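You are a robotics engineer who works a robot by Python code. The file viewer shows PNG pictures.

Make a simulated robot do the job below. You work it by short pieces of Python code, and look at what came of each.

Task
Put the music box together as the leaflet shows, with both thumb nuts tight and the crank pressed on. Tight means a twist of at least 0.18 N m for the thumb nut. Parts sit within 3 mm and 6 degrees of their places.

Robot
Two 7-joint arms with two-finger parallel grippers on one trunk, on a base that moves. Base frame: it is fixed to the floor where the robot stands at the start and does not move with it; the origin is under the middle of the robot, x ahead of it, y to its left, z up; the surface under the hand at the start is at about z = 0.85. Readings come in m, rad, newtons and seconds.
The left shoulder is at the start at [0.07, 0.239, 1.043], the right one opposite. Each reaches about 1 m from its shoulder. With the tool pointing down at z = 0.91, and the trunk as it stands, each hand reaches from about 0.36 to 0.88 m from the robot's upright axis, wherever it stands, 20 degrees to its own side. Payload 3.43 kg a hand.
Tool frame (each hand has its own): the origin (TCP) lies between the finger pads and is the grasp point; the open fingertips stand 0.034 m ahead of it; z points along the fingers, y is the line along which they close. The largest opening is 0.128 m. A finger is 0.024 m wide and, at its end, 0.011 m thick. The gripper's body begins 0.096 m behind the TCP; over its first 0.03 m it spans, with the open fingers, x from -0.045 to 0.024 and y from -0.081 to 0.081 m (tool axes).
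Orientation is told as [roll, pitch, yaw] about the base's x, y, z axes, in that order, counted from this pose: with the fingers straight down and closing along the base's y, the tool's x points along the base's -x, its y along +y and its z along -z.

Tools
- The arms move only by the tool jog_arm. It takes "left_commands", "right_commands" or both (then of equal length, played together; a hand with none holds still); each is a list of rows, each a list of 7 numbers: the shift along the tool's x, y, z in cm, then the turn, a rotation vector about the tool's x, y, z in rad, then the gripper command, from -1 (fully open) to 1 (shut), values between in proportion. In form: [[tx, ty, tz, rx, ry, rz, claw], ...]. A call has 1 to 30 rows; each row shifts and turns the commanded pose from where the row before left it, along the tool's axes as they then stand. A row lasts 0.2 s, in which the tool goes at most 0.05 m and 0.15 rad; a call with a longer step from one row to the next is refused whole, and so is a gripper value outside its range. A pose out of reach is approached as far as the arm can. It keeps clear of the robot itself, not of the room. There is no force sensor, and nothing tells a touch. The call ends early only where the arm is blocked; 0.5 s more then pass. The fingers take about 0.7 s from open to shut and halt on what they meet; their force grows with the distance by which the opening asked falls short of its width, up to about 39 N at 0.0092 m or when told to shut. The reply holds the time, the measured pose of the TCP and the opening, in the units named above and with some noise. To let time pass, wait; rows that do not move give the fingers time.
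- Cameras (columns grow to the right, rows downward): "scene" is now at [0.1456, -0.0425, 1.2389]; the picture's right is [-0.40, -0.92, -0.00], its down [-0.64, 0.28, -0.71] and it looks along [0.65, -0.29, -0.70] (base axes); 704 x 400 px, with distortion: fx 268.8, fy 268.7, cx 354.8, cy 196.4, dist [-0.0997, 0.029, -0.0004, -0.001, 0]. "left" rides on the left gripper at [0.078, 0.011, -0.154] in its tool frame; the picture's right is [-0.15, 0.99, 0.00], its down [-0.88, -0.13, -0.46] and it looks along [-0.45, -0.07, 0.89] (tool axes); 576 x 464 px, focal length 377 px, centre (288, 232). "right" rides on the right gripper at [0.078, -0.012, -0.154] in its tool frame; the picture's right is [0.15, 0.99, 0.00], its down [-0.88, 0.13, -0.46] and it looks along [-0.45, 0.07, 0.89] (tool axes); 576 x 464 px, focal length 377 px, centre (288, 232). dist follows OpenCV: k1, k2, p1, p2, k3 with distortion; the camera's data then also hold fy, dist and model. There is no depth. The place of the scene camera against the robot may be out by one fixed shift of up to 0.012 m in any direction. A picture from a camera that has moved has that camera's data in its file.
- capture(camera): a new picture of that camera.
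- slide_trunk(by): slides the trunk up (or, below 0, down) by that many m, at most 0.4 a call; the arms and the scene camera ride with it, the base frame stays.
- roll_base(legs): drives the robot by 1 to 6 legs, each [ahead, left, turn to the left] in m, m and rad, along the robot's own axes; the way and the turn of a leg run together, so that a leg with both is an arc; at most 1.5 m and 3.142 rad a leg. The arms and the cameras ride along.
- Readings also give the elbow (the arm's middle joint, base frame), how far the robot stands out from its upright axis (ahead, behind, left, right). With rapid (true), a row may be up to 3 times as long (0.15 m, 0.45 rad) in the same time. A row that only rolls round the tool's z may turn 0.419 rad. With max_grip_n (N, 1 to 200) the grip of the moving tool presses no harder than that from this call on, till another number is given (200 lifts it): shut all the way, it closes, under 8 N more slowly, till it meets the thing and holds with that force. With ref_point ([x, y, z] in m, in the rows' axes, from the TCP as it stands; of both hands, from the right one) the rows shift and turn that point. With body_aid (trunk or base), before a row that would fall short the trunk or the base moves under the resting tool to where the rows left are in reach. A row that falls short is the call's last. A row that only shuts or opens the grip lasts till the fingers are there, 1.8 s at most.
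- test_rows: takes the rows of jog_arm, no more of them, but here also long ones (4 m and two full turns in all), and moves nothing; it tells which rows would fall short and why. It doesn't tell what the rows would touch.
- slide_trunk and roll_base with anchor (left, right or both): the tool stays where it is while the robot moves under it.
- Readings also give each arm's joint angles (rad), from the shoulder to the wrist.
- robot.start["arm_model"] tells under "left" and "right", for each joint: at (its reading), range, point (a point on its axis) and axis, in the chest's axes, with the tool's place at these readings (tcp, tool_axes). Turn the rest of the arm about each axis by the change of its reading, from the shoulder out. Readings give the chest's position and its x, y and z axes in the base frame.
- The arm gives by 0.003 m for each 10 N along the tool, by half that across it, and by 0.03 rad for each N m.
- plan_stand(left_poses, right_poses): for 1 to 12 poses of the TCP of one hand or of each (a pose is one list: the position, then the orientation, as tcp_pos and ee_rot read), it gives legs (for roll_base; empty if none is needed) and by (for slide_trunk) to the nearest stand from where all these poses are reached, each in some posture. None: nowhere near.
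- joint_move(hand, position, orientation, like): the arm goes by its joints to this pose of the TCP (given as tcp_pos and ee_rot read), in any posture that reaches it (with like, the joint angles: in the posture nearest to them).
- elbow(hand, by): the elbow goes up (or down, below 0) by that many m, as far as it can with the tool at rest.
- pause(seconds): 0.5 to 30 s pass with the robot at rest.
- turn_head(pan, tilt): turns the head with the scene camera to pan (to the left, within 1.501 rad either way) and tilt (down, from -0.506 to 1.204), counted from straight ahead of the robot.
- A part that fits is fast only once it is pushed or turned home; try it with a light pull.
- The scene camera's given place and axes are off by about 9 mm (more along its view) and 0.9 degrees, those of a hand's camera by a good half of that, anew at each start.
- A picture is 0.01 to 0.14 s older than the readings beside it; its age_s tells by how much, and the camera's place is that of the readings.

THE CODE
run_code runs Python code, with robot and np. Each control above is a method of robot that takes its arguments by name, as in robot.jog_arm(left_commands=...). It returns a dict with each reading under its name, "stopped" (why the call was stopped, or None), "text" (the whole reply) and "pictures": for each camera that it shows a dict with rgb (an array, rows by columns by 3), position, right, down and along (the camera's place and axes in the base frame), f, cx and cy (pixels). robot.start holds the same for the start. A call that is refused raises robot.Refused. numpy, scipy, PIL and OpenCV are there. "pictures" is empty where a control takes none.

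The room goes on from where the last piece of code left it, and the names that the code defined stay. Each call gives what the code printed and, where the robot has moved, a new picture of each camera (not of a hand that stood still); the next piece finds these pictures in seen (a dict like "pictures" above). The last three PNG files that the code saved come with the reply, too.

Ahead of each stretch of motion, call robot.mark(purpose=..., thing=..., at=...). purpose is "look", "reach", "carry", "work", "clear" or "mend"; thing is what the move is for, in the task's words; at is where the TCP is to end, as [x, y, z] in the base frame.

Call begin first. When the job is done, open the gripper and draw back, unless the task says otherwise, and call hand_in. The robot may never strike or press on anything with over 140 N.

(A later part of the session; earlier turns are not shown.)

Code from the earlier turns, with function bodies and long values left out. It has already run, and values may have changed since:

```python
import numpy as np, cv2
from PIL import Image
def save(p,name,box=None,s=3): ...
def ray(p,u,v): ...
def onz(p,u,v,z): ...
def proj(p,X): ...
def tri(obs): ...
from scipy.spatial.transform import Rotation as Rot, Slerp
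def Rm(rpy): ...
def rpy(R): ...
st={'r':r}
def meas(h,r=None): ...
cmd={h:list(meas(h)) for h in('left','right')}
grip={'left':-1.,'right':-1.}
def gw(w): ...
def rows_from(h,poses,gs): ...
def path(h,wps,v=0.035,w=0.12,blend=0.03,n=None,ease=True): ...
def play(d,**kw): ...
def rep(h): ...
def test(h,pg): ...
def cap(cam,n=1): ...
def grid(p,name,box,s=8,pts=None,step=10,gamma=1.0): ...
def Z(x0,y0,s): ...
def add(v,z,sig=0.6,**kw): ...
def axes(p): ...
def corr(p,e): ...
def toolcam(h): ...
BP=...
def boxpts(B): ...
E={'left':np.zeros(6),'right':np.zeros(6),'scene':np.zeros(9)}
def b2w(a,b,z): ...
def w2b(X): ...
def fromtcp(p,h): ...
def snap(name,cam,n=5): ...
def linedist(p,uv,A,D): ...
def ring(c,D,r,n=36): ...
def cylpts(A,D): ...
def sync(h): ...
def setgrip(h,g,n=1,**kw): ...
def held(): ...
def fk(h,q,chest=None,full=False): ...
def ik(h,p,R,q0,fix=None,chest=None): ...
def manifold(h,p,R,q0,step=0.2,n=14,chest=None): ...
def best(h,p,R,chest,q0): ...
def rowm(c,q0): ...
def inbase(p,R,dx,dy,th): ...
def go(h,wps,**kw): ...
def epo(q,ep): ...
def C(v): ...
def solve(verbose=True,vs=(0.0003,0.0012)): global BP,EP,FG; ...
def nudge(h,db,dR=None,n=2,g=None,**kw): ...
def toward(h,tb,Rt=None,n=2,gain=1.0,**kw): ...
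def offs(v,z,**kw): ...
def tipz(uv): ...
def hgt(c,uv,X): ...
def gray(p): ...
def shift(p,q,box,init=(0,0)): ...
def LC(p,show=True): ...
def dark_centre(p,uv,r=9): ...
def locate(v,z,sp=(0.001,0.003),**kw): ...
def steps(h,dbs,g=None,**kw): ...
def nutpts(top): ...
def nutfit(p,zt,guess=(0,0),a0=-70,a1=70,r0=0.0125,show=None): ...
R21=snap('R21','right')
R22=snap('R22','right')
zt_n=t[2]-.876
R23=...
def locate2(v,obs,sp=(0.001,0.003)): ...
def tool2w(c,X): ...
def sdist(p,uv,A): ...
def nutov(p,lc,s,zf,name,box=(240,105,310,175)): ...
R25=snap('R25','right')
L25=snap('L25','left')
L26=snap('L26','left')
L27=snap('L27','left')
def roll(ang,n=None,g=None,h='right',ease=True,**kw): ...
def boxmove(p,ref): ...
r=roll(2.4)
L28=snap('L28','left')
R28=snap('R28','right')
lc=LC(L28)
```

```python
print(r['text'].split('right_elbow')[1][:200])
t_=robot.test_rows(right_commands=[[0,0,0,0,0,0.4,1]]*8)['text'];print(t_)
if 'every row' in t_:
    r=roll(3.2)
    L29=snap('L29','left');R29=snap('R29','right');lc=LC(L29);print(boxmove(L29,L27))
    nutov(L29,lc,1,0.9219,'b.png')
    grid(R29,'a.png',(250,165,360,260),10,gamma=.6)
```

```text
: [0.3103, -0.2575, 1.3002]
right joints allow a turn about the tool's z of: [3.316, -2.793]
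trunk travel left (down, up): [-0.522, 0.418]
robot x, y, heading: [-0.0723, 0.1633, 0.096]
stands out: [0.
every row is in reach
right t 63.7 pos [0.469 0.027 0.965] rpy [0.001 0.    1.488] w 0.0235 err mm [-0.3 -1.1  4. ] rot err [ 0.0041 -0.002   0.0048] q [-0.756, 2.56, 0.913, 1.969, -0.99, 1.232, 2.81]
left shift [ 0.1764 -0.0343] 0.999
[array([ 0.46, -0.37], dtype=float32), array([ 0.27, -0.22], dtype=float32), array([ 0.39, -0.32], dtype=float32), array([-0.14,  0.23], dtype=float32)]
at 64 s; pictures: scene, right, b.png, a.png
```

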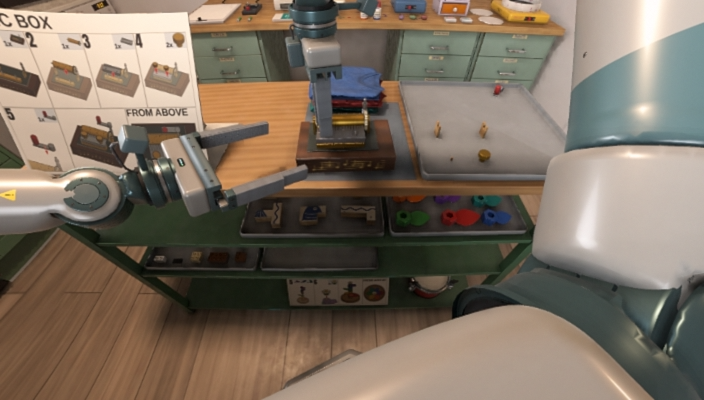

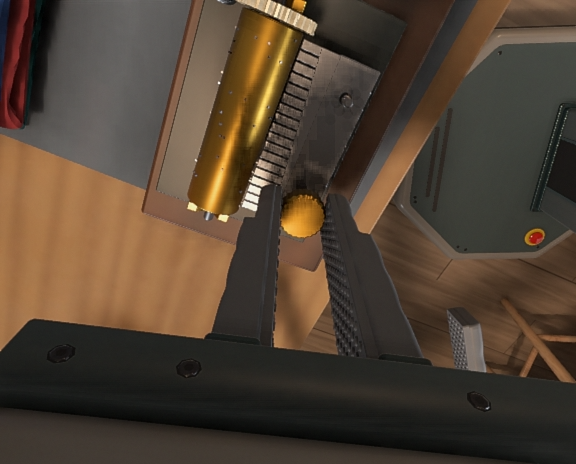

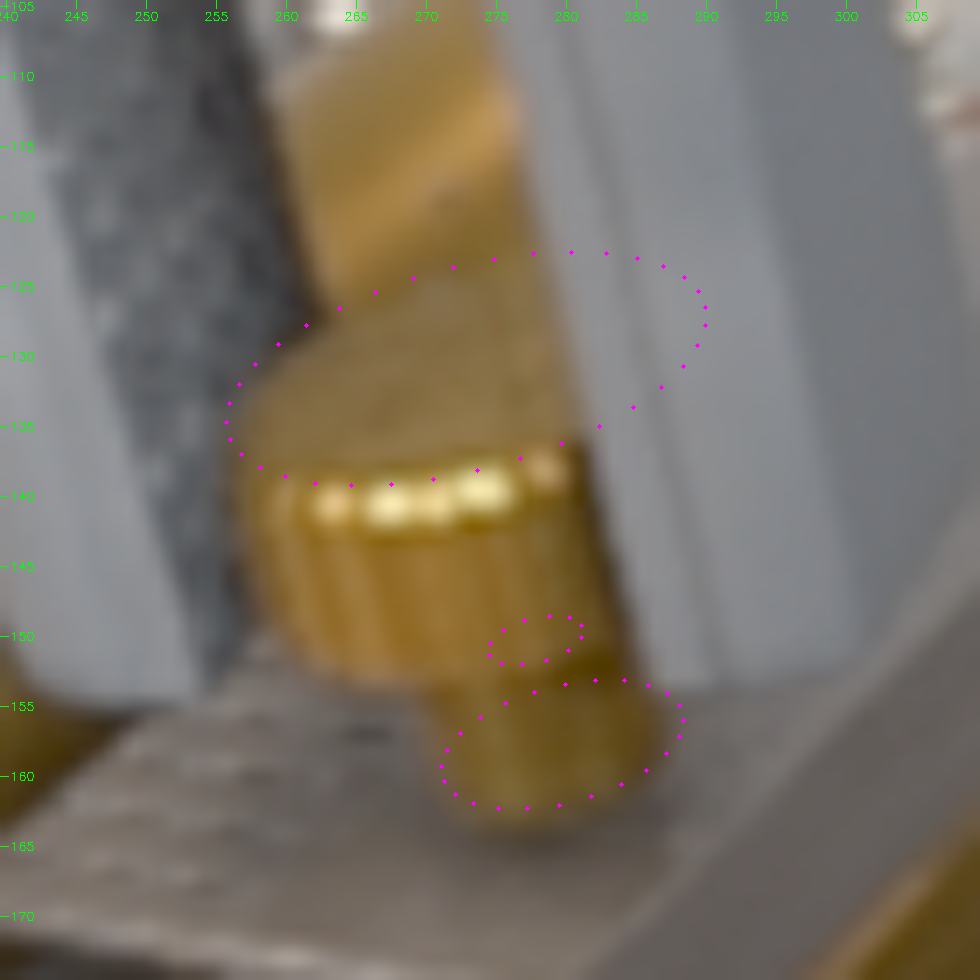

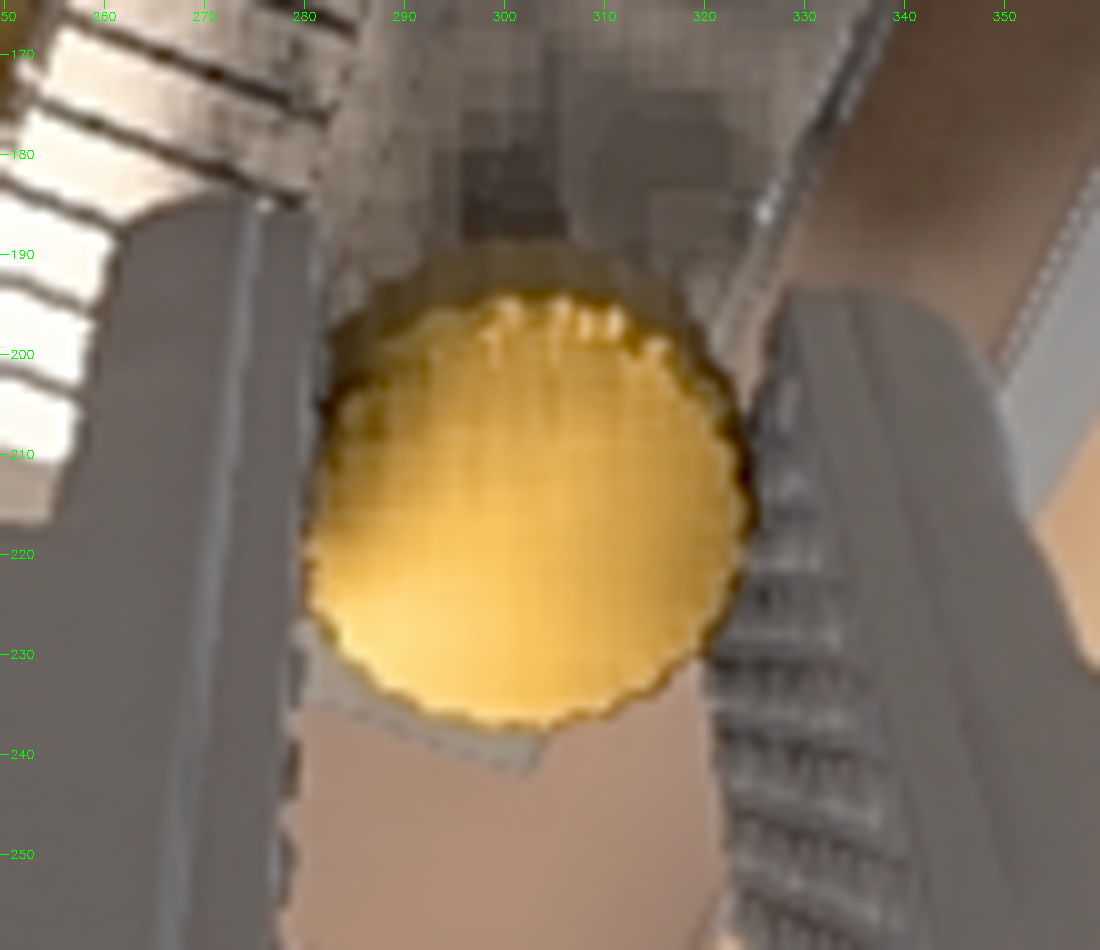

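```python
def rollrows(ang,g,ease=True):
    n=int(np.ceil(abs(ang)/0.41+0.8));w=np.ones(n)
    if n>=4: w[0]=w[-1]=0.6
    return [[0,0,0,0,0,float(a),g] for a in w/w.sum()*ang]
def rows(rs,h='right',**kw):
    r=robot.jog_arm(**{h+'_commands':rs},**kw);st['r']=r;p,R=cmd[h]
    for x in rs: p=p+R@np.array(x[:3])/100;R=R@Rot.from_rotvec(x[3:6]).as_matrix()
    cmd[h]=[p,R];grip[h]=rs[-1][6];rep(h)
    if r['stopped'] or 'out of reach' in r['text']: print(r['text'])
    return r
GO=gw(.035)
def rewind(ang,dz):
    rs=([[0,0,-dz*100,0,0,0,1.]] if dz>0 else [])+[[0,0,0,0,0,0,GO]]+rollrows(-ang,GO)+([[0,0,-dz*100,0,0,0,GO]] if dz<0 else [])
    return rows(rs)
r=rewind(5.6,0.002)
R30=snap('R30','right');L30=snap('L30','left');lc=LC(L30)
nutov(L30,lc,1,0.921,'b.png')
print(nutfit(R30,zt_n,a0=-80,a1=80,show='a.png')*1000)
```

```text
right t 67.9 pos [0.47   0.0275 0.9652] rpy [0.    0.    0.806] w 0.0346 err mm [ 0.7 -0.6  2.2] rot err [ 0.004 -0.003  0.006] q [-0.997, 2.456, 1.258, 1.974, -1.147, 1.468, -2.655]
left shift [ 0.2777 -0.0661] 0.997
[-0.405  -0.4206 12.3416]
at 68 s; pictures: scene, right, b.png, a.png
```

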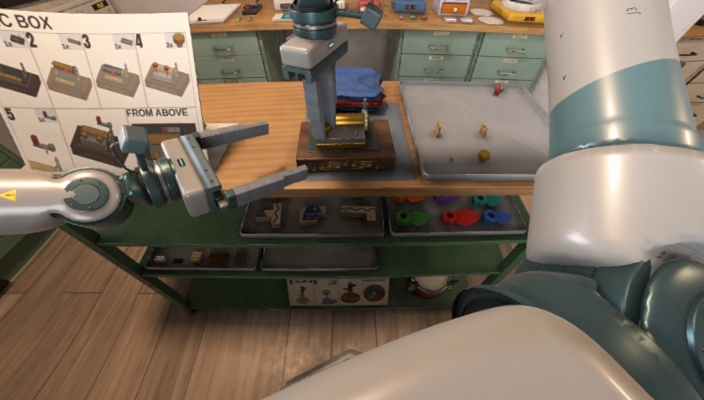

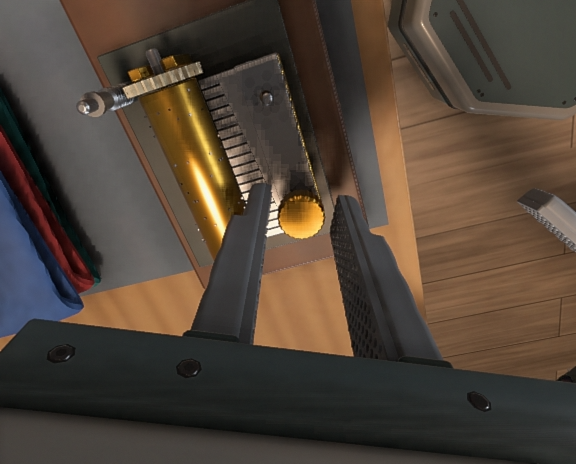

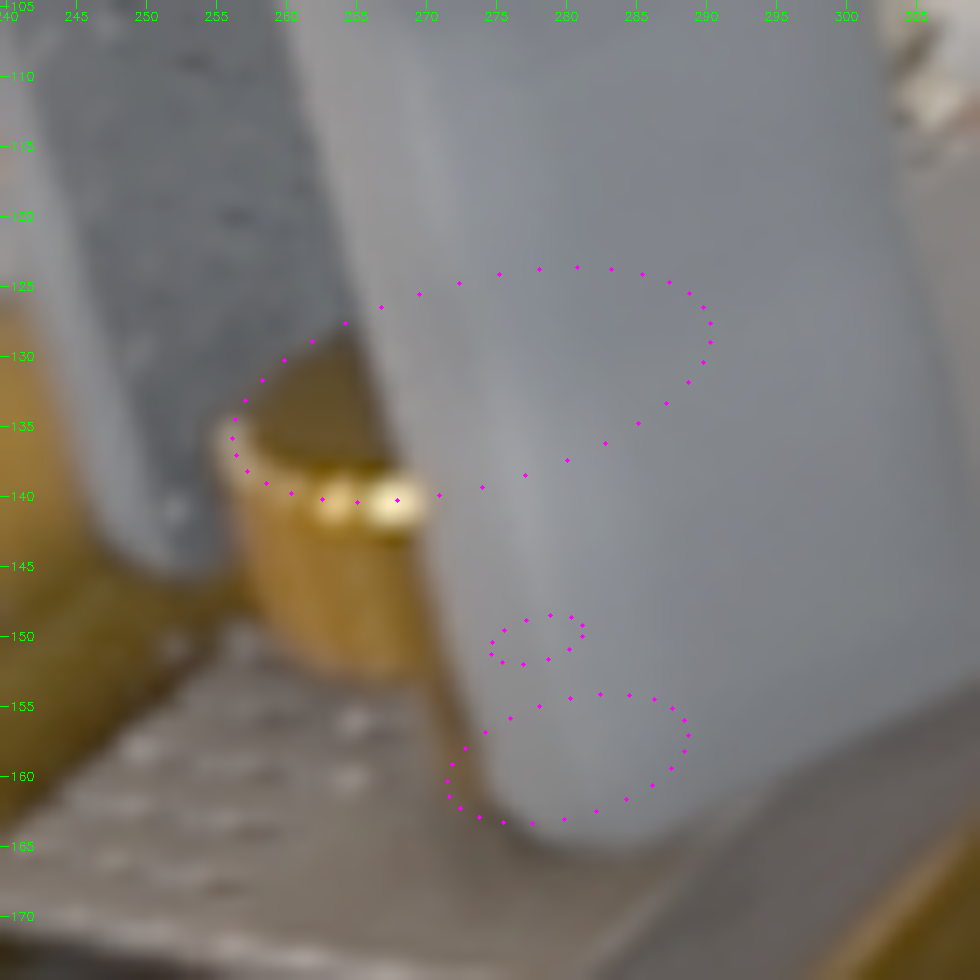

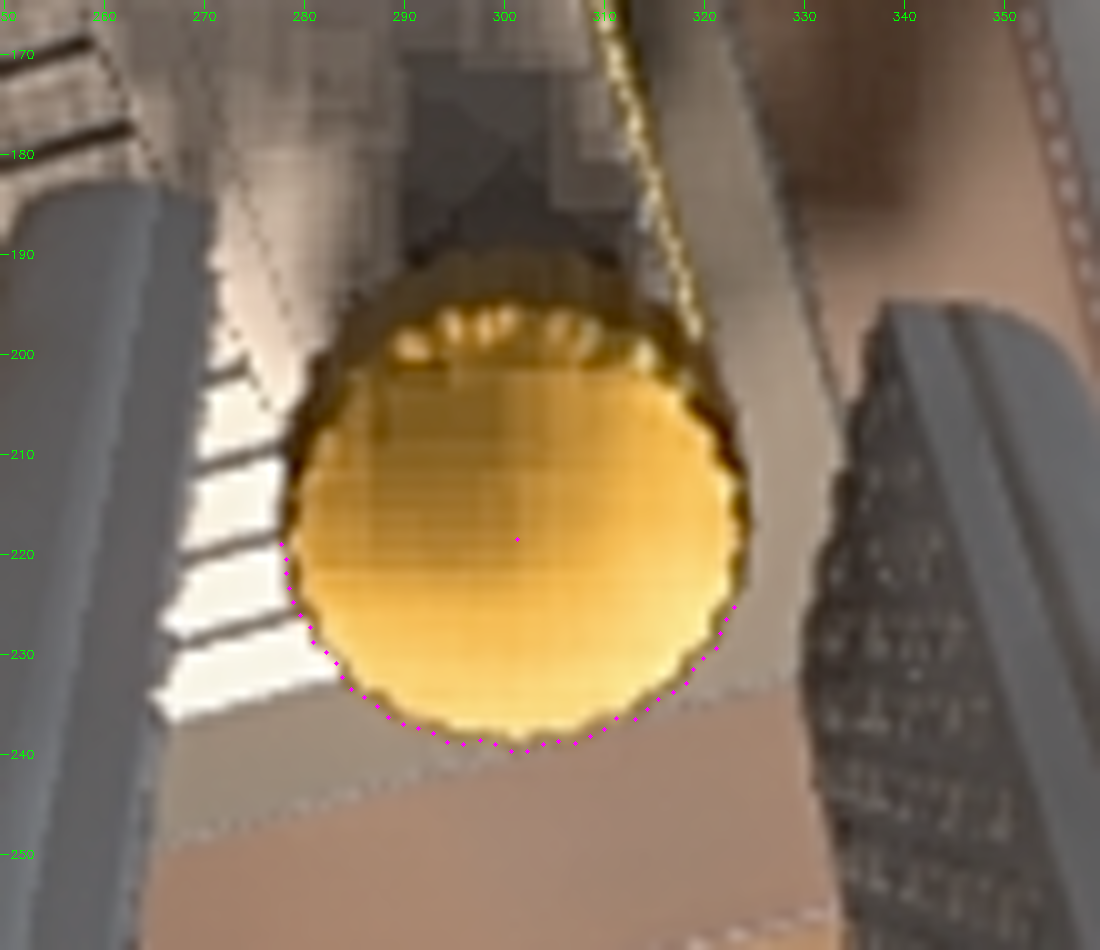

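```python
def stroke(ang,N=22):
    return rows([[0,0,0,0,0,0,1.]]+rollrows(ang,1.),max_grip_n=N)
r=stroke(5.6)
L31=snap('L31','left');R31=snap('R31','right');lc=LC(L31);print(boxmove(L31,L27))
print('nut shift',shift(L29,L31,(259,130,277,157)))
nutov(L31,lc,1,0.9219,'b.png')
grid(R31,'a.png',(250,165,360,260),10,gamma=.6)
```

```text
right t 72.1 pos [0.4703 0.0263 0.9643] rpy [-0.002  0.001  1.486] w 0.0239 err mm [ 1.  -1.8  1.3] rot err [ 0.0028 -0.0049  0.0028] q [-0.756, 2.56, 0.911, 1.974, -0.993, 1.227, 2.815]
left shift [ 0.3355 -0.122 ] 0.998
[array([ 0.55, -0.36], dtype=float32), array([ 0.33, -0.24], dtype=float32), array([ 0.51, -0.42], dtype=float32), array([-0.19,  0.33], dtype=float32)]
nut shift (array([-0.6269,  0.9437], dtype=float32), 0.9705707837081347)
at 72 s; pictures: scene, right, b.png, a.png
```

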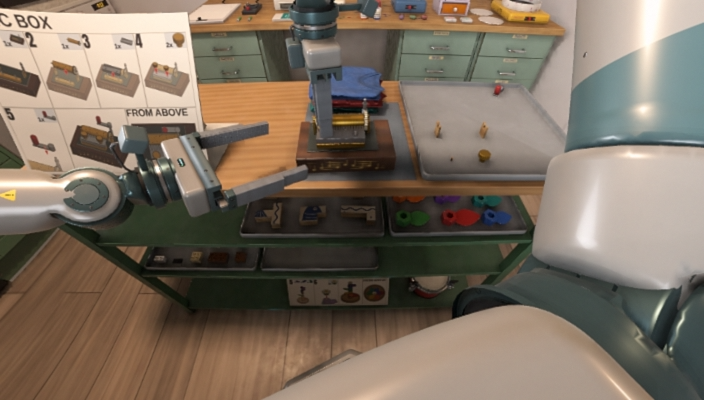

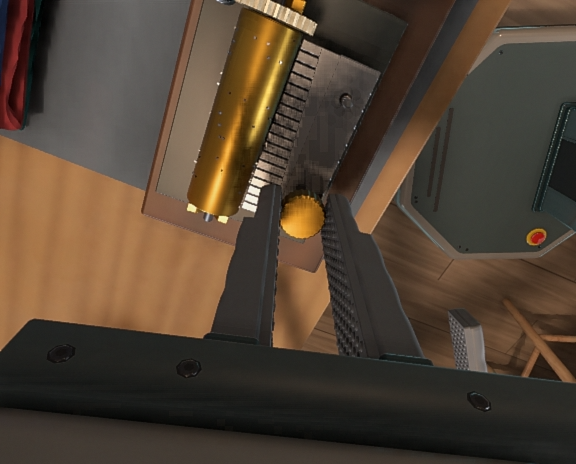

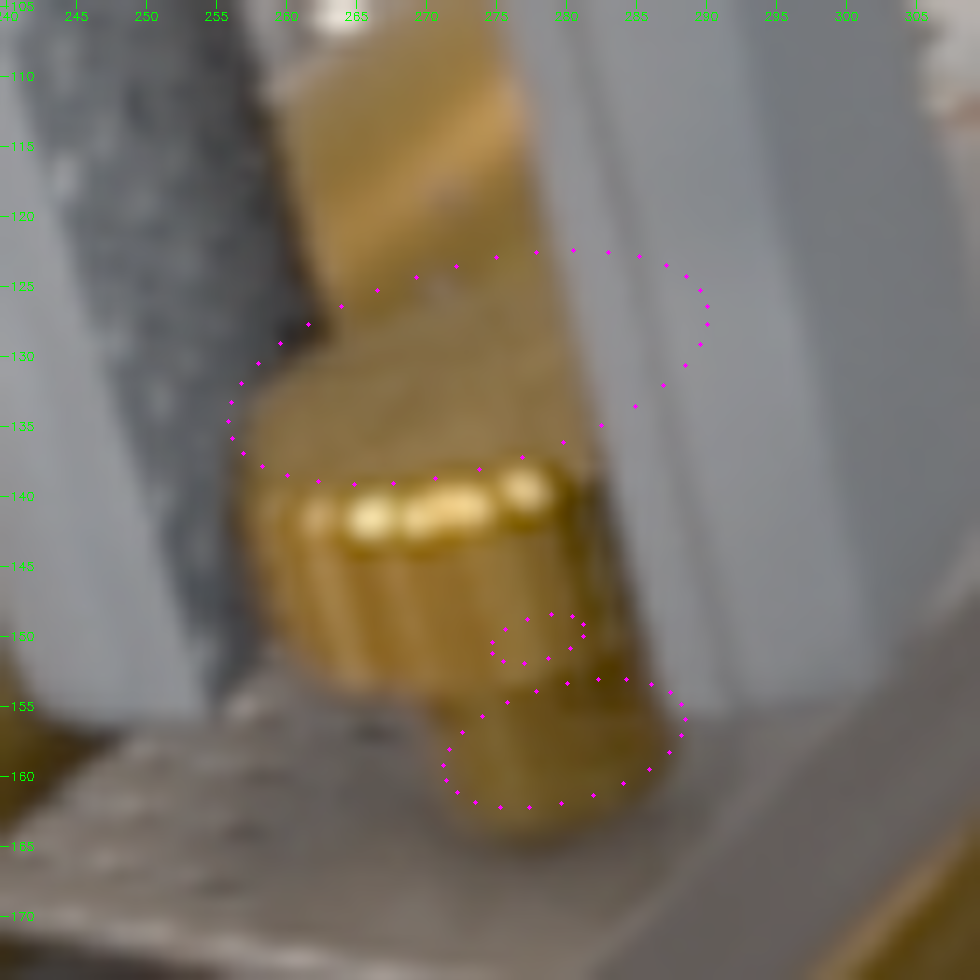

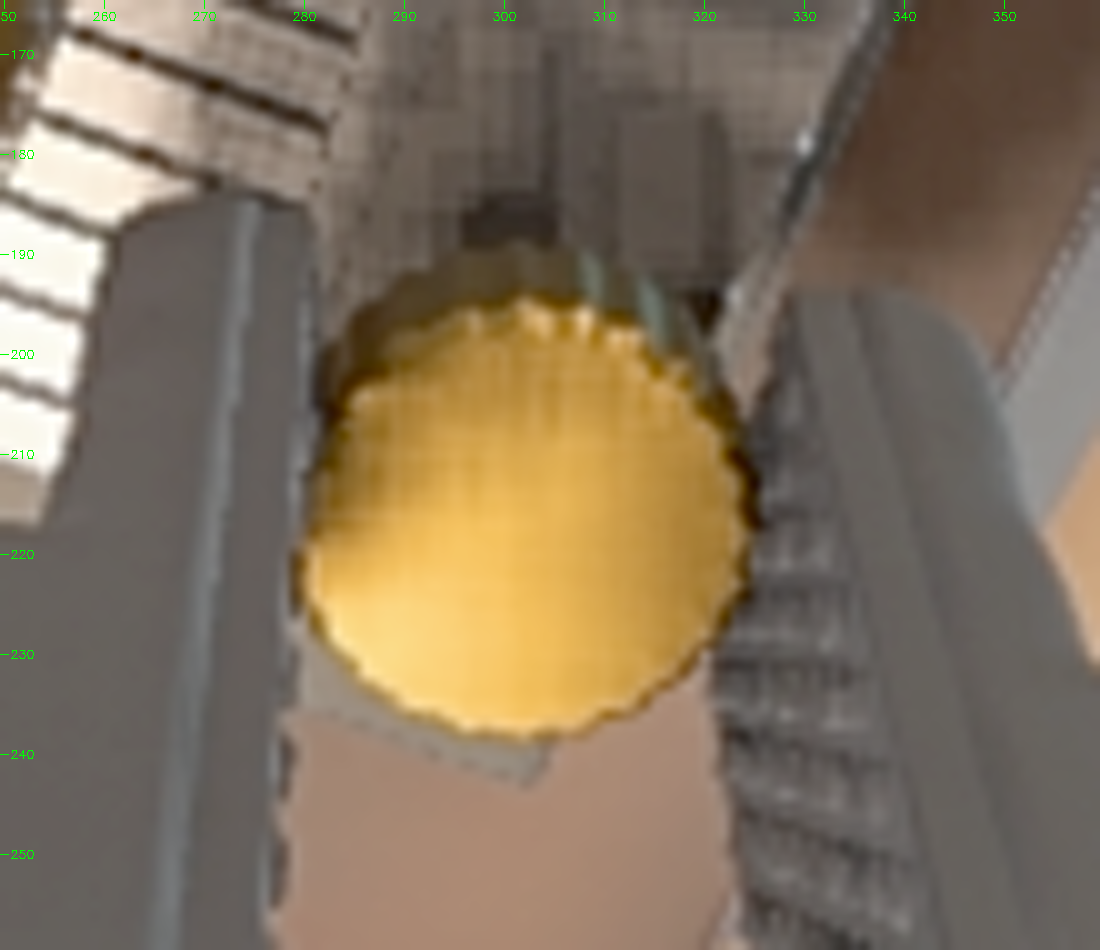

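```python
def boxrot(p,ref):
    s=boxmove(p,ref);return s,float(np.abs(np.array(s[:3])).max())
r=rewind(5.6,-0.0008)
r=stroke(2.45,N=12)
Lx=cap('left',3);print(boxrot(Lx,L31))
if boxrot(Lx,L31)[1]<1.5:
    r=rows(rollrows(3.15,1.))
    L32=snap('L32','left');R32=snap('R32','right');lc=LC(L32);print(boxmove(L32,L31))
    print('nut shift',shift(L29,L32,(259,130,277,157)))
    nutov(L32,lc,1,0.9187,'b.png')
    grid(R32,'a.png',(250,165,360,260),10,gamma=.6)
```

```text
right t 76.0 pos [0.4689 0.0272 0.9645] rpy [ 0.003 -0.002  0.804] w 0.0352 err mm [-0.4 -0.9  2.3] rot err [ 0.0075 -0.0022  0.004 ] q [-0.993, 2.456, 1.251, 1.976, -1.143, 1.461, -2.656]
right t 79.0 pos [0.4693 0.0271 0.9656] rpy [ 0.006  0.    -1.648] w 0.0242 err mm [-0.  -1.   3.4] rot err [ 0.0035 -0.009   0.002 ] q [-0.756, 2.559, 0.913, 1.979, -1.0, 1.225, -0.328]
([array([ 0.55, -0.33], dtype=float32), array([ 0.35, -0.37], dtype=float32), array([ 0.18, -0.06], dtype=float32), array([-0.04,  0.03], dtype=float32)], 0.550000011920929)
right t 81.4 pos [0.4693 0.0274 0.9653] rpy [-0.004 -0.005  1.485] w 0.0237 err mm [-0.  -0.7  3.1] rot err [ 0.0086 -0.0074  0.0018] q [-0.752, 2.559, 0.909, 1.979, -0.997, 1.222, 2.819]
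left shift [ 0.5718 -0.092 ] 0.997
[array([ 0.44, -0.32], dtype=float32), array([ 0.27, -0.19], dtype=float32), array([ 0.37, -0.27], dtype=float32), array([-0.08,  0.11], dtype=float32)]
nut shift (array([0.6855, 1.5312], dtype=float32), 0.9860103477609224)
at 81 s; pictures: scene, b.png, a.png
```

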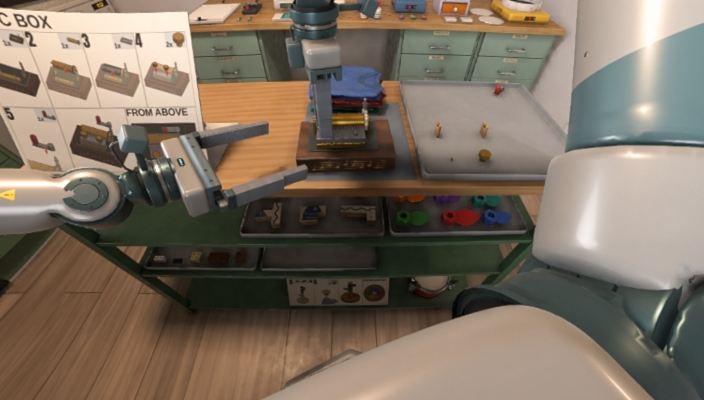

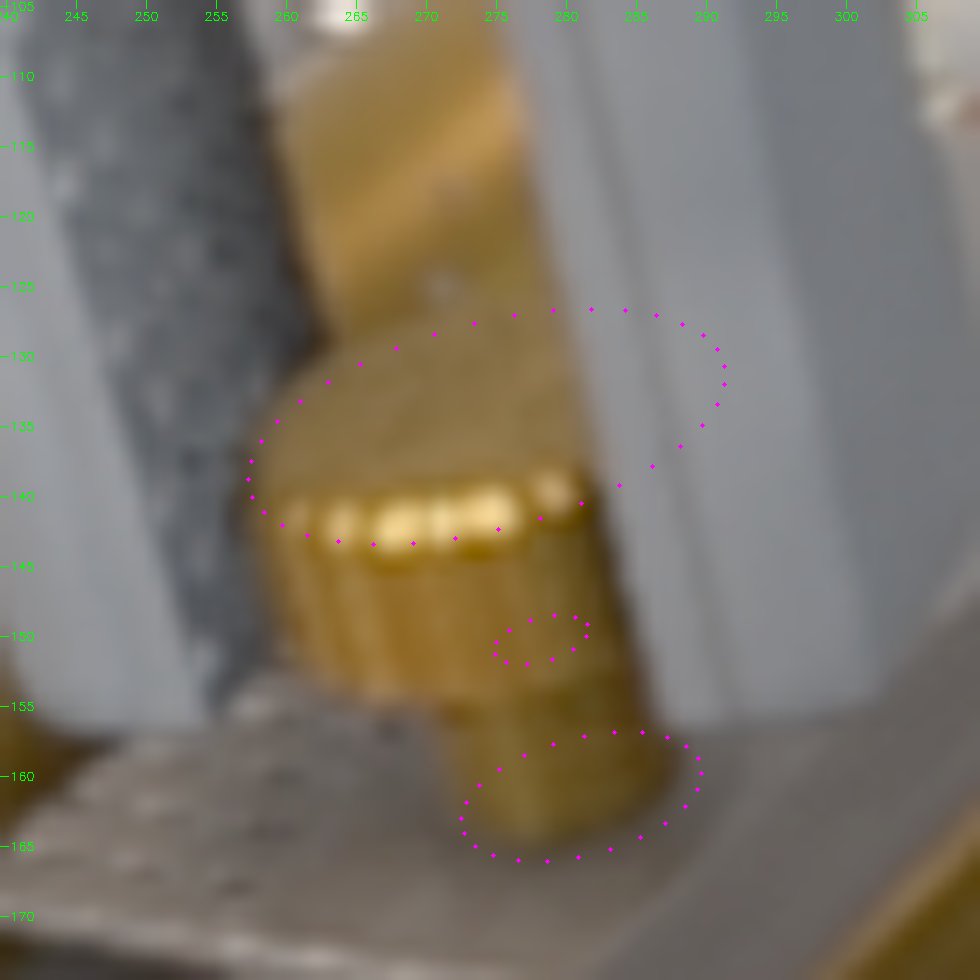

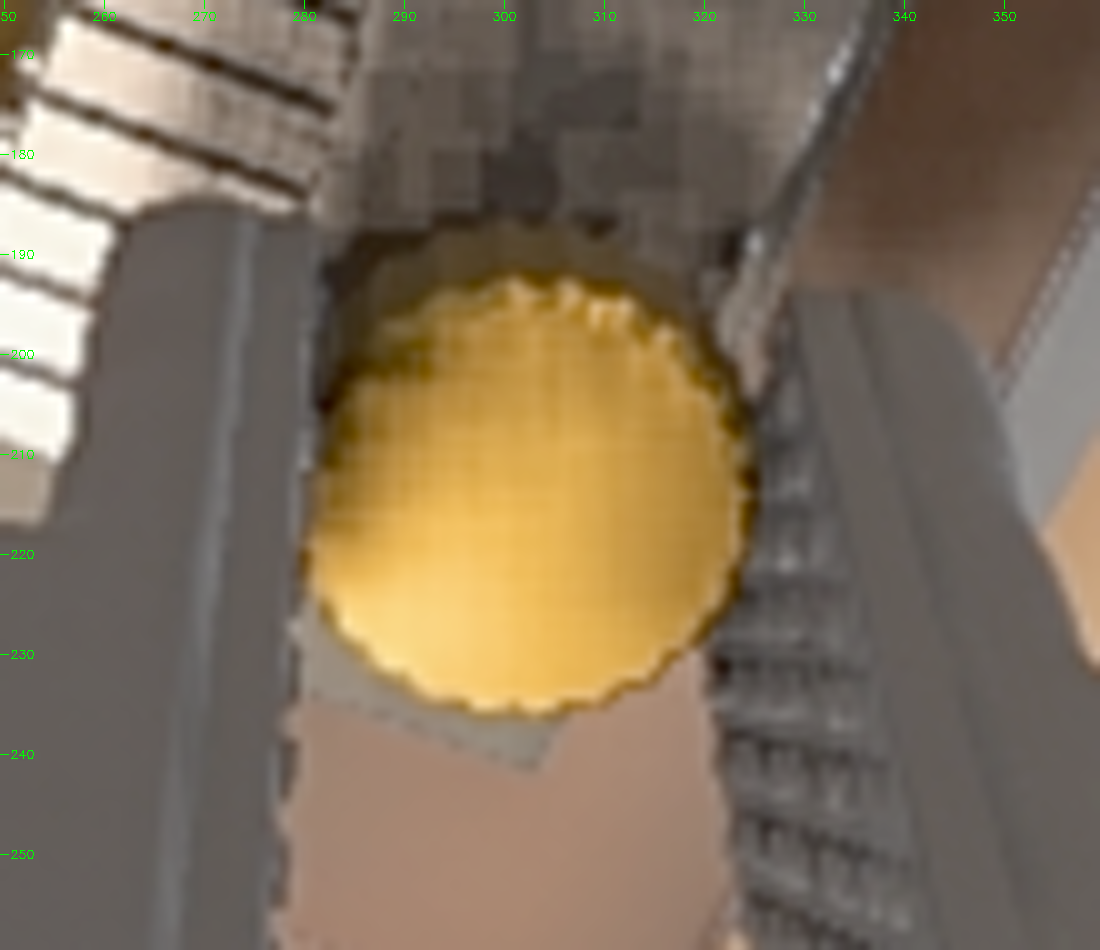

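```python
from scipy.ndimage import map_coordinates as mc
def outline(p,zt=0.0225,a0=-62,a1=62):
    f=nutfit(p,zt,a0=a0,a1=a1);c=f[:2];tc=corr(toolcam('right'),E['right']);im=p['rgb'].astype(np.float32)
    yel=(im[...,0]-im[...,2])/(im[...,0]+im[...,2]+20);lum=im.mean(2)
    A=np.radians(np.arange(a0,a1+.1,1.));rs=np.linspace(f[2]-.0007,f[2]+.0005,13);out=[]
    for img in(lum,yel):
        s=[]
        for a in A:
            uv=proj(tc,np.c_[c+np.outer(rs,[-np.cos(a),np.sin(a)]),np.full(len(rs),zt)]);s.append(mc(img,[uv[:,1],uv[:,0]],order=3,prefilter=False).mean())
        s=np.array(s);s=s-np.polyval(np.polyfit(A,s,6),A);out.append(s)
    return A,out
for nme,p in dict(R21=R21,R22=R22,R23=R23,R25=R25,R28=R28,R29=R29,R30=R30,R31=R31,R32=R32).items():
    A,(s1,s2)=outline(p);w=np.hanning(len(A));ks=np.arange(16,44)
    F=np.array([[(s*w*np.exp(-1j*k*A)).sum() for k in ks] for s in(s1,s2)])
    k1,k2=np.abs(F).argmax(1);print(nme,ks[k1],ks[k2],'phase@k',[(int(k),np.angle(F[:,list(ks).index(k)]).round(2).tolist()) for k in(24,28,30)])
```

```text
R21 27 23 phase@k [(24, [-1.88, -0.06]), (28, [-0.9, 2.09]), (30, [-0.84, 2.43])]
R22 28 24 phase@k [(24, [-0.84, -0.51]), (28, [-0.88, 2.1]), (30, [-1.15, 1.95])]
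R23 25 25 phase@k [(24, [0.08, 2.99]), (28, [0.12, -2.67]), (30, [-0.6, -2.56])]
R25 25 17 phase@k [(24, [0.49, 2.64]), (28, [0.49, -2.61]), (30, [0.09, -2.49])]
R28 16 24 phase@k [(24, [-1.56, -0.21]), (28, [0.74, -0.65]), (30, [1.4, -0.93])]
R29 25 22 phase@k [(24, [-0.72, -0.84]), (28, [-0.03, 3.11]), (30, [2.08, 1.84])]
R30 26 23 phase@k [(24, [2.33, 2.99]), (28, [2.57, -0.58]), (30, [-1.48, 0.93])]
R31 24 41 phase@k [(24, [2.26, 1.34]), (28, [1.77, -2.6]), (30, [0.66, -2.9])]
R32 25 16 phase@k [(24, [0.32, -3.02]), (28, [0.26, 2.54]), (30, [-0.43, 1.81])]
at 81 s; pictures: none, as the robot has not moved
```

```python
def lag():
    return float(Rot.from_matrix(meas('right')[1]@cmd['right'][1].T).as_rotvec()[2])
def nutcrop(p): return cv2.resize((255*(p['rgb'][184:244,272:332]/255.)**.7).astype(np.uint8),None,fx=6,fy=6,interpolation=cv2.INTER_CUBIC)
def sidecrop(p,box=(245,118,305,178)): return cv2.resize((255*(p['rgb'][box[1]:box[3],box[0]:box[2]]/255.)**.6).astype(np.uint8),None,fx=6,fy=6,interpolation=cv2.INTER_CUBIC)
r=rewind(5.6,-0.001)
r=rows([[0,0,0,0,0,0,1.]]+rollrows(1.5,1.),max_grip_n=14)
log=[];done=1.5
for a in(0.95,1.05,1.05,1.05,None):
    Lx=cap('left',4);Rx=cap('right',4);b=boxrot(Lx,L32);log.append((Lx,Rx));print('>>',round(done,2),'lag',round(lag(),4),b)
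    if b[1]>1.5 or lag()>0.0095 or a is None: break
    r=rows([[0,0,0,0,0,a/3,1.]]*3);done+=a
Image.fromarray(np.vstack([np.hstack([nutcrop(R) for L_,R in log]),np.hstack([sidecrop(L_) for L_,R in log])])).save('a.png')
```

```text
right t 85.8 pos [0.4703 0.026  0.9632] rpy [0.005 0.    0.81 ] w 0.0348 err mm [ 1.  -2.1  2. ] rot err [0.0075 0.0006 0.01  ] q [-0.991, 2.456, 1.246, 1.974, -1.141, 1.459, -2.663]
right t 88.4 pos [0.4701 0.0269 0.9633] rpy [ 0.004  0.    -0.694] w 0.0244 err mm [ 0.8 -1.2  2.1] rot err [ 0.0071 -0.0056  0.006 ] q [-0.819, 2.524, 1.0, 1.976, -1.044, 1.286, -1.244]
>> 1.5 lag 0.006 ([array([-0.55,  0.48], dtype=float32), array([-0.3 ,  0.35], dtype=float32), array([-0.44,  0.45], dtype=float32), array([ 0.07, -0.15], dtype=float32)], 0.550000011920929)
right t 89.5 pos [0.4704 0.0272 0.9632] rpy [ 0.004 -0.001 -1.646] w 0.0244 err mm [ 1.1 -0.9  2. ] rot err [ 0.0027 -0.0069  0.004 ] q [-0.799, 2.538, 0.972, 1.976, -1.031, 1.269, -0.302]
>> 2.45 lag 0.004 ([array([0.01, 0.24], dtype=float32), array([-0.22,  0.34], dtype=float32), array([-0.21,  0.34], dtype=float32), array([ 0.08, -0.08], dtype=float32)], 0.3400000035762787)
right t 90.7 pos [0.4709 0.0278 0.9637] rpy [ 0.003  0.002 -2.698] w 0.0244 err mm [ 1.6 -0.3  2.5] rot err [ 0.0021 -0.0061  0.002 ] q [-0.798, 2.536, 0.972, 1.974, -1.03, 1.272, 0.749]
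>> 3.5 lag 0.002 ([array([-0.21,  0.28], dtype=float32), array([-0.14,  0.2 ], dtype=float32), array([-0.23,  0.3 ], dtype=float32), array([ 0.11, -0.15], dtype=float32)], 0.30000001192092896)
right t 91.9 pos [0.4708 0.0274 0.9636] rpy [0.002 0.006 2.538] w 0.0244 err mm [ 1.5 -0.7  2.4] rot err [-0.0011 -0.0068  0.0048] q [-0.801, 2.536, 0.976, 1.976, -1.033, 1.276, 1.798]
>> 4.55 lag 0.0048 ([array([-0.38,  0.36], dtype=float32), array([-0.09,  0.15], dtype=float32), array([-0.23,  0.27], dtype=float32), array([ 0.06, -0.12], dtype=float32)], 0.3799999952316284)
right t 93.0 pos [0.4696 0.0263 0.9638] rpy [0.002 0.    1.486] w 0.0244 err mm [ 0.3 -1.8  2.6] rot err [ 0.0042 -0.001   0.0028] q [-0.757, 2.559, 0.911, 1.972, -0.993, 1.229, 2.812]
>> 5.6 lag 0.0028 ([array([-0.46,  0.44], dtype=float32), array([-0.27,  0.47], dtype=float32), array([-0.51,  0.46], dtype=float32), array([ 0.14, -0.21], dtype=float32)], 0.5099999904632568)
at 93 s; pictures: scene, a.png
```

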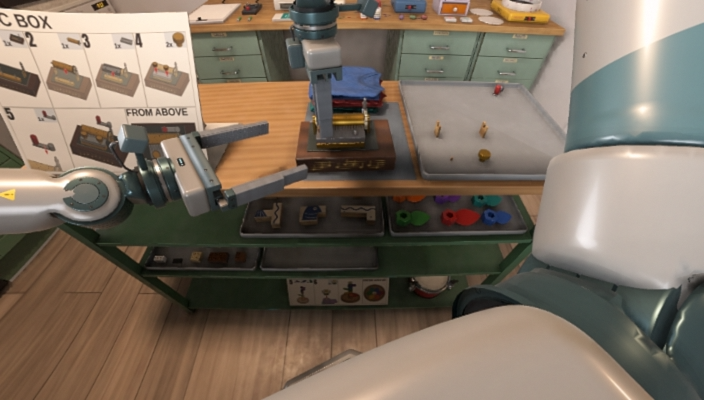

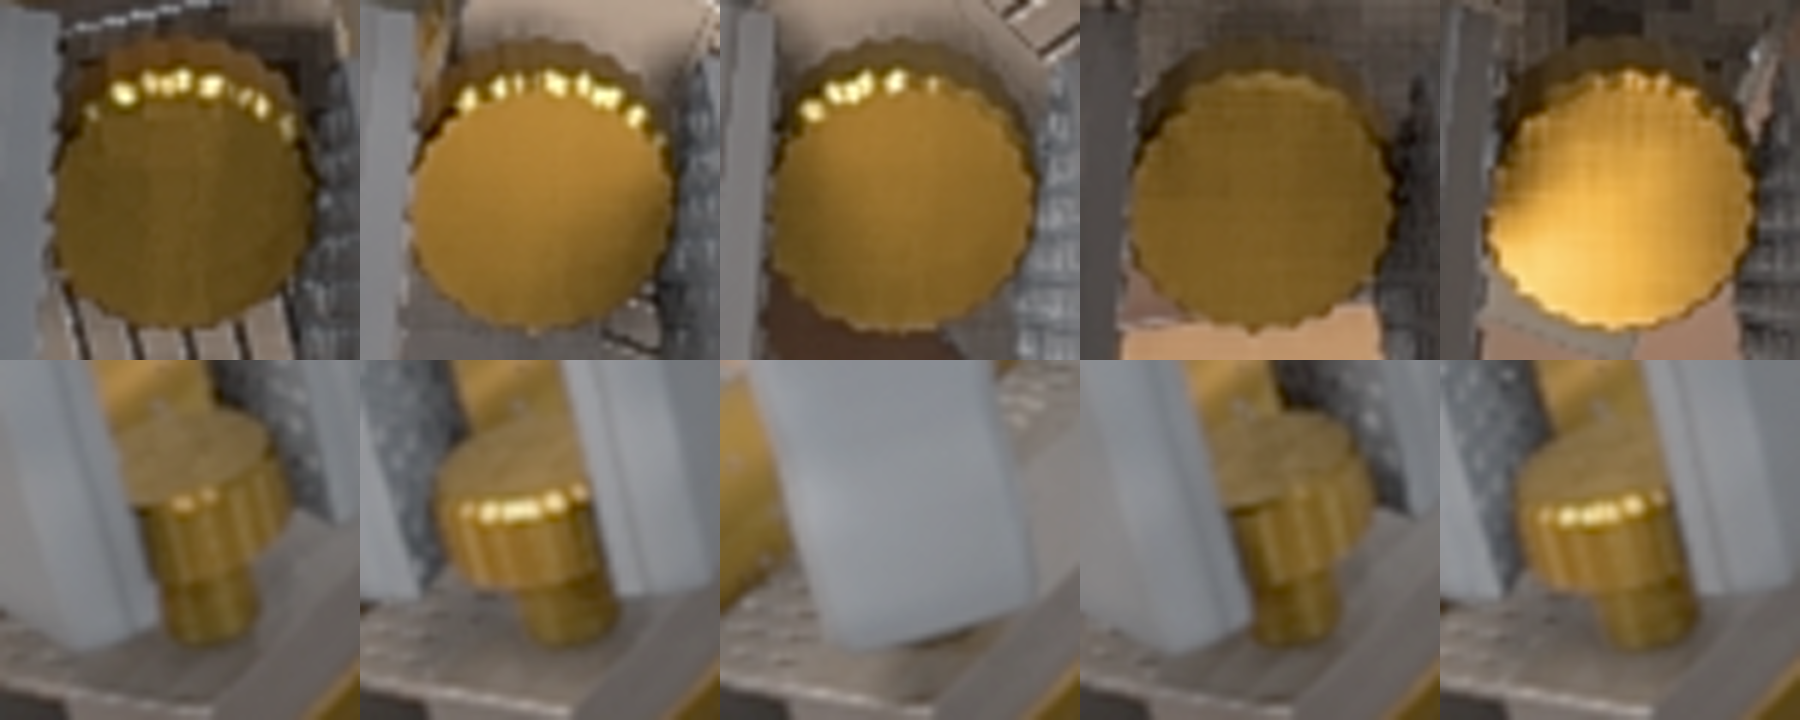

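```python
L33=snap('L33','left',6);R33=snap('R33','right',6);lc=LC(L33)
def edgez(p,box=(263,136,280,158)):
    s0,_=shift(L29,p,(222,160,250,205));s1,_=shift(L29,p,(285,205,345,290))
    g=gray(p);g0=gray(L29);x0,y0,x1,y1=box
    a=g0[y0-6:y1+6,x0:x1].mean(1);b=g[y0-6:y1+6,x0:x1].mean(1);ds=np.arange(-1,5,.02);ys=np.arange(6,len(a)-6)
    cc=[np.corrcoef(a[ys],np.interp(ys+d,np.arange(len(b)),b))[0,1] for d in ds]
    return round(float(ds[np.argmax(cc)]),2),s0.round(2),s1.round(2)
for n_,p in dict(L28=L28,L29=L29,L31=L31,L32=L32,mid=log[1][0],L33=L33).items(): print(n_,edgez(p))
nutov(L33,lc,1,0.9187,'b.png')
```

```text
left shift [0.2463 0.1583] 0.997
L28 (-0.66, array([-0.15,  0.03], dtype=float32), array([-0.07,  0.16], dtype=float32))
L29 (0.0, array([0., 0.], dtype=float32), array([0., 0.], dtype=float32))
L31 (0.86, array([0.16, 0.02], dtype=float32), array([ 0.19, -0.12], dtype=float32))
L32 (1.58, array([ 0.51, -0.22], dtype=float32), array([ 0.55, -0.3 ], dtype=float32))
mid (2.24, array([0.19, 0.15], dtype=float32), array([ 0.58, -0.02], dtype=float32))
L33 (2.98, array([0.07, 0.24], dtype=float32), array([0.18, 0.05], dtype=float32))
at 93 s; pictures: b.png
```

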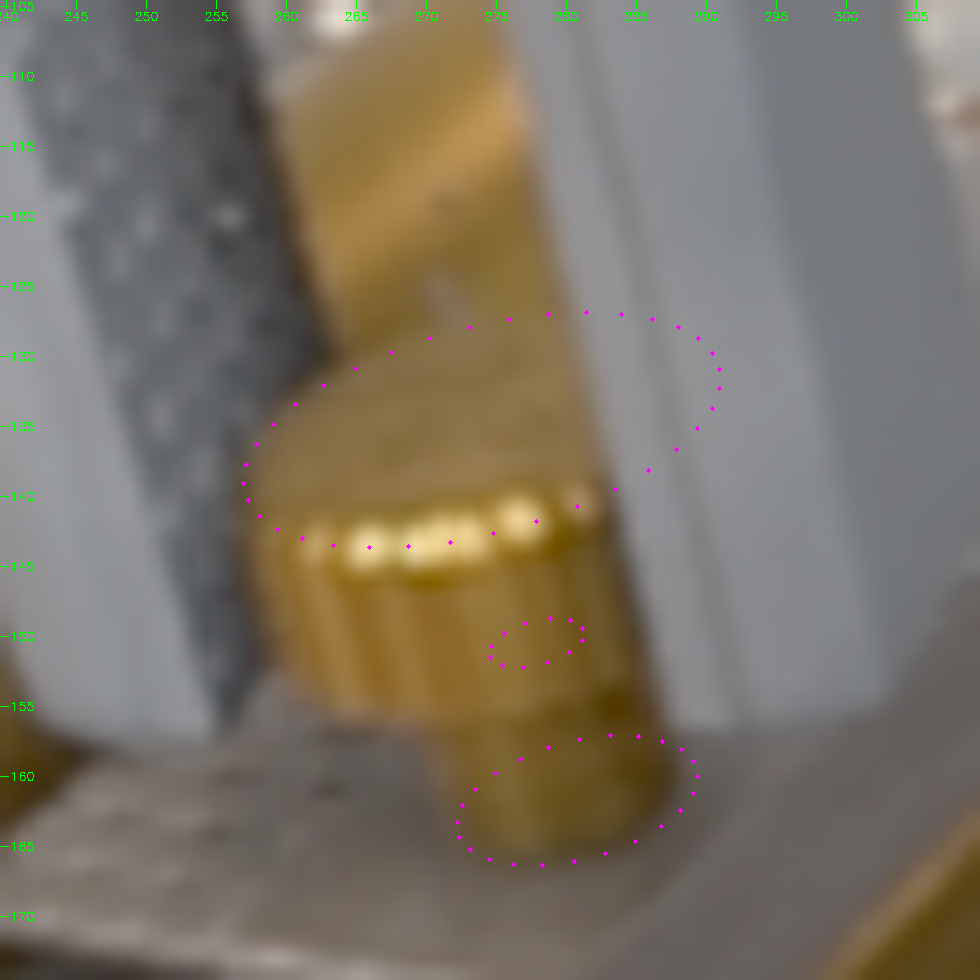

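```python
def watched(first,parts,N,ref,box=(245,118,305,178),regrip=True,lim=0.0105):
    r=rows(([[0,0,0,0,0,0,1.]] if regrip else [])+[[0,0,0,0,0,first/3,1.]]*3,max_grip_n=N)
    log=[];done=first;w0=r['right_grip_width']
    for a in list(parts)+[None]:
        Lx=cap('left',4);Rx=cap('right',4);b=boxrot(Lx,ref);log.append((Lx,Rx));print('>>',round(done,2),'lag',round(lag(),4),'w',st['r']['right_grip_width'],np.array(b[0]).tolist())
        if b[1]>1.5 or lag()>lim or a is None or abs(st['r']['right_grip_width']-w0)>0.00035: break
        n=int(np.ceil(a/.4));r=rows([[0,0,0,0,0,a/n,1.]]*n);done+=a
    Image.fromarray(np.vstack([np.hstack([nutcrop(R) for L_,R in log]),np.hstack([sidecrop(L_,box) for L_,R in log])])).save('a.png')
    return log,done
r=rewind(5.6,-0.0005)
log,done=watched(0.8,[0.8,0.85,0.8,0.8],14,L33)
```

```text
right t 97.3 pos [0.4684 0.0268 0.963 ] rpy [-0.001 -0.003  0.805] w 0.0351 err mm [-0.9 -1.3  2.3] rot err [ 0.0055 -0.0058  0.005 ] q [-0.997, 2.456, 1.257, 1.977, -1.147, 1.464, -2.655]
right t 99.7 pos [0.4688 0.027  0.9633] rpy [ 0.001 -0.001 -0.001] w 0.0243 err mm [-0.5 -1.1  2.6] rot err [ 0.005 -0.004 -0.001] q [-0.906, 2.485, 1.127, 1.974, -1.098, 1.379, -1.89]
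>> 0.8 lag -0.001 w 0.0243 [[-0.20999999344348907, 0.47999998927116394], [-0.009999999776482582, -0.10999999940395355], [0.03999999910593033, 0.009999999776482582], [0.15000000596046448, -0.3100000023841858]]
right t 100.7 pos [0.4686 0.0279 0.9631] rpy [ 0.001  0.001 -0.799] w 0.0243 err mm [-0.7 -0.2  2.4] rot err [ 0.0054 -0.003   0.001 ] q [-0.812, 2.525, 0.993, 1.976, -1.038, 1.283, -1.143]
>> 1.6 lag 0.001 w 0.0243 [[0.5199999809265137, -0.46000000834465027], [0.36000001430511475, -0.49000000953674316], [0.4699999988079071, -0.2800000011920929], [-0.09000000357627869, 0.14000000059604645]]
right t 101.9 pos [0.469  0.0281 0.963 ] rpy [ 0.003  0.    -1.646] w 0.0243 err mm [-0.3 -0.   2.3] rot err [ 0.0038 -0.006   0.004 ] q [-0.798, 2.536, 0.97, 1.974, -1.028, 1.267, -0.307]
>> 2.45 lag 0.004 w 0.0243 [[0.20999999344348907, -0.10999999940395355], [0.11999999731779099, -0.2199999988079071], [-0.10000000149011612, 0.18000000715255737], [0.05000000074505806, -0.10999999940395355]]
right t 103.2 pos [0.4702 0.0266 0.9622] rpy [ 0.003  0.002 -2.445] w 0.0241 err mm [ 0.9 -1.5  1.5] rot err [ 0.003  -0.0064  0.005 ] q [-0.757, 2.56, 0.908, 1.976, -0.997, 1.223, 0.464]
>> 3.25 lag 0.005 w 0.0241 [[0.05999999865889549, 0.009999999776482582], [0.009999999776482582, 0.1899999976158142], [-0.029999999329447746, 0.18000000715255737], [0.009999999776482582, -0.009999999776482582]]
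right t 104.1 pos [0.4693 0.0277 0.9635] rpy [0.004 0.001 3.042] w 0.0242 err mm [-0.  -0.4  2.8] rot err [-0.0001 -0.0036  0.0088] q [-0.756, 2.562, 0.909, 1.977, -0.995, 1.227, 1.262]
>> 4.05 lag 0.0088 w 0.0242 [[-0.009999999776482582, 0.5299999713897705], [0.009999999776482582, -0.10999999940395355], [0.23000000417232513, -0.019999999552965164], [-0.05000000074505806, 0.05000000074505806]]
at 104 s; pictures: scene, right, a.png
```

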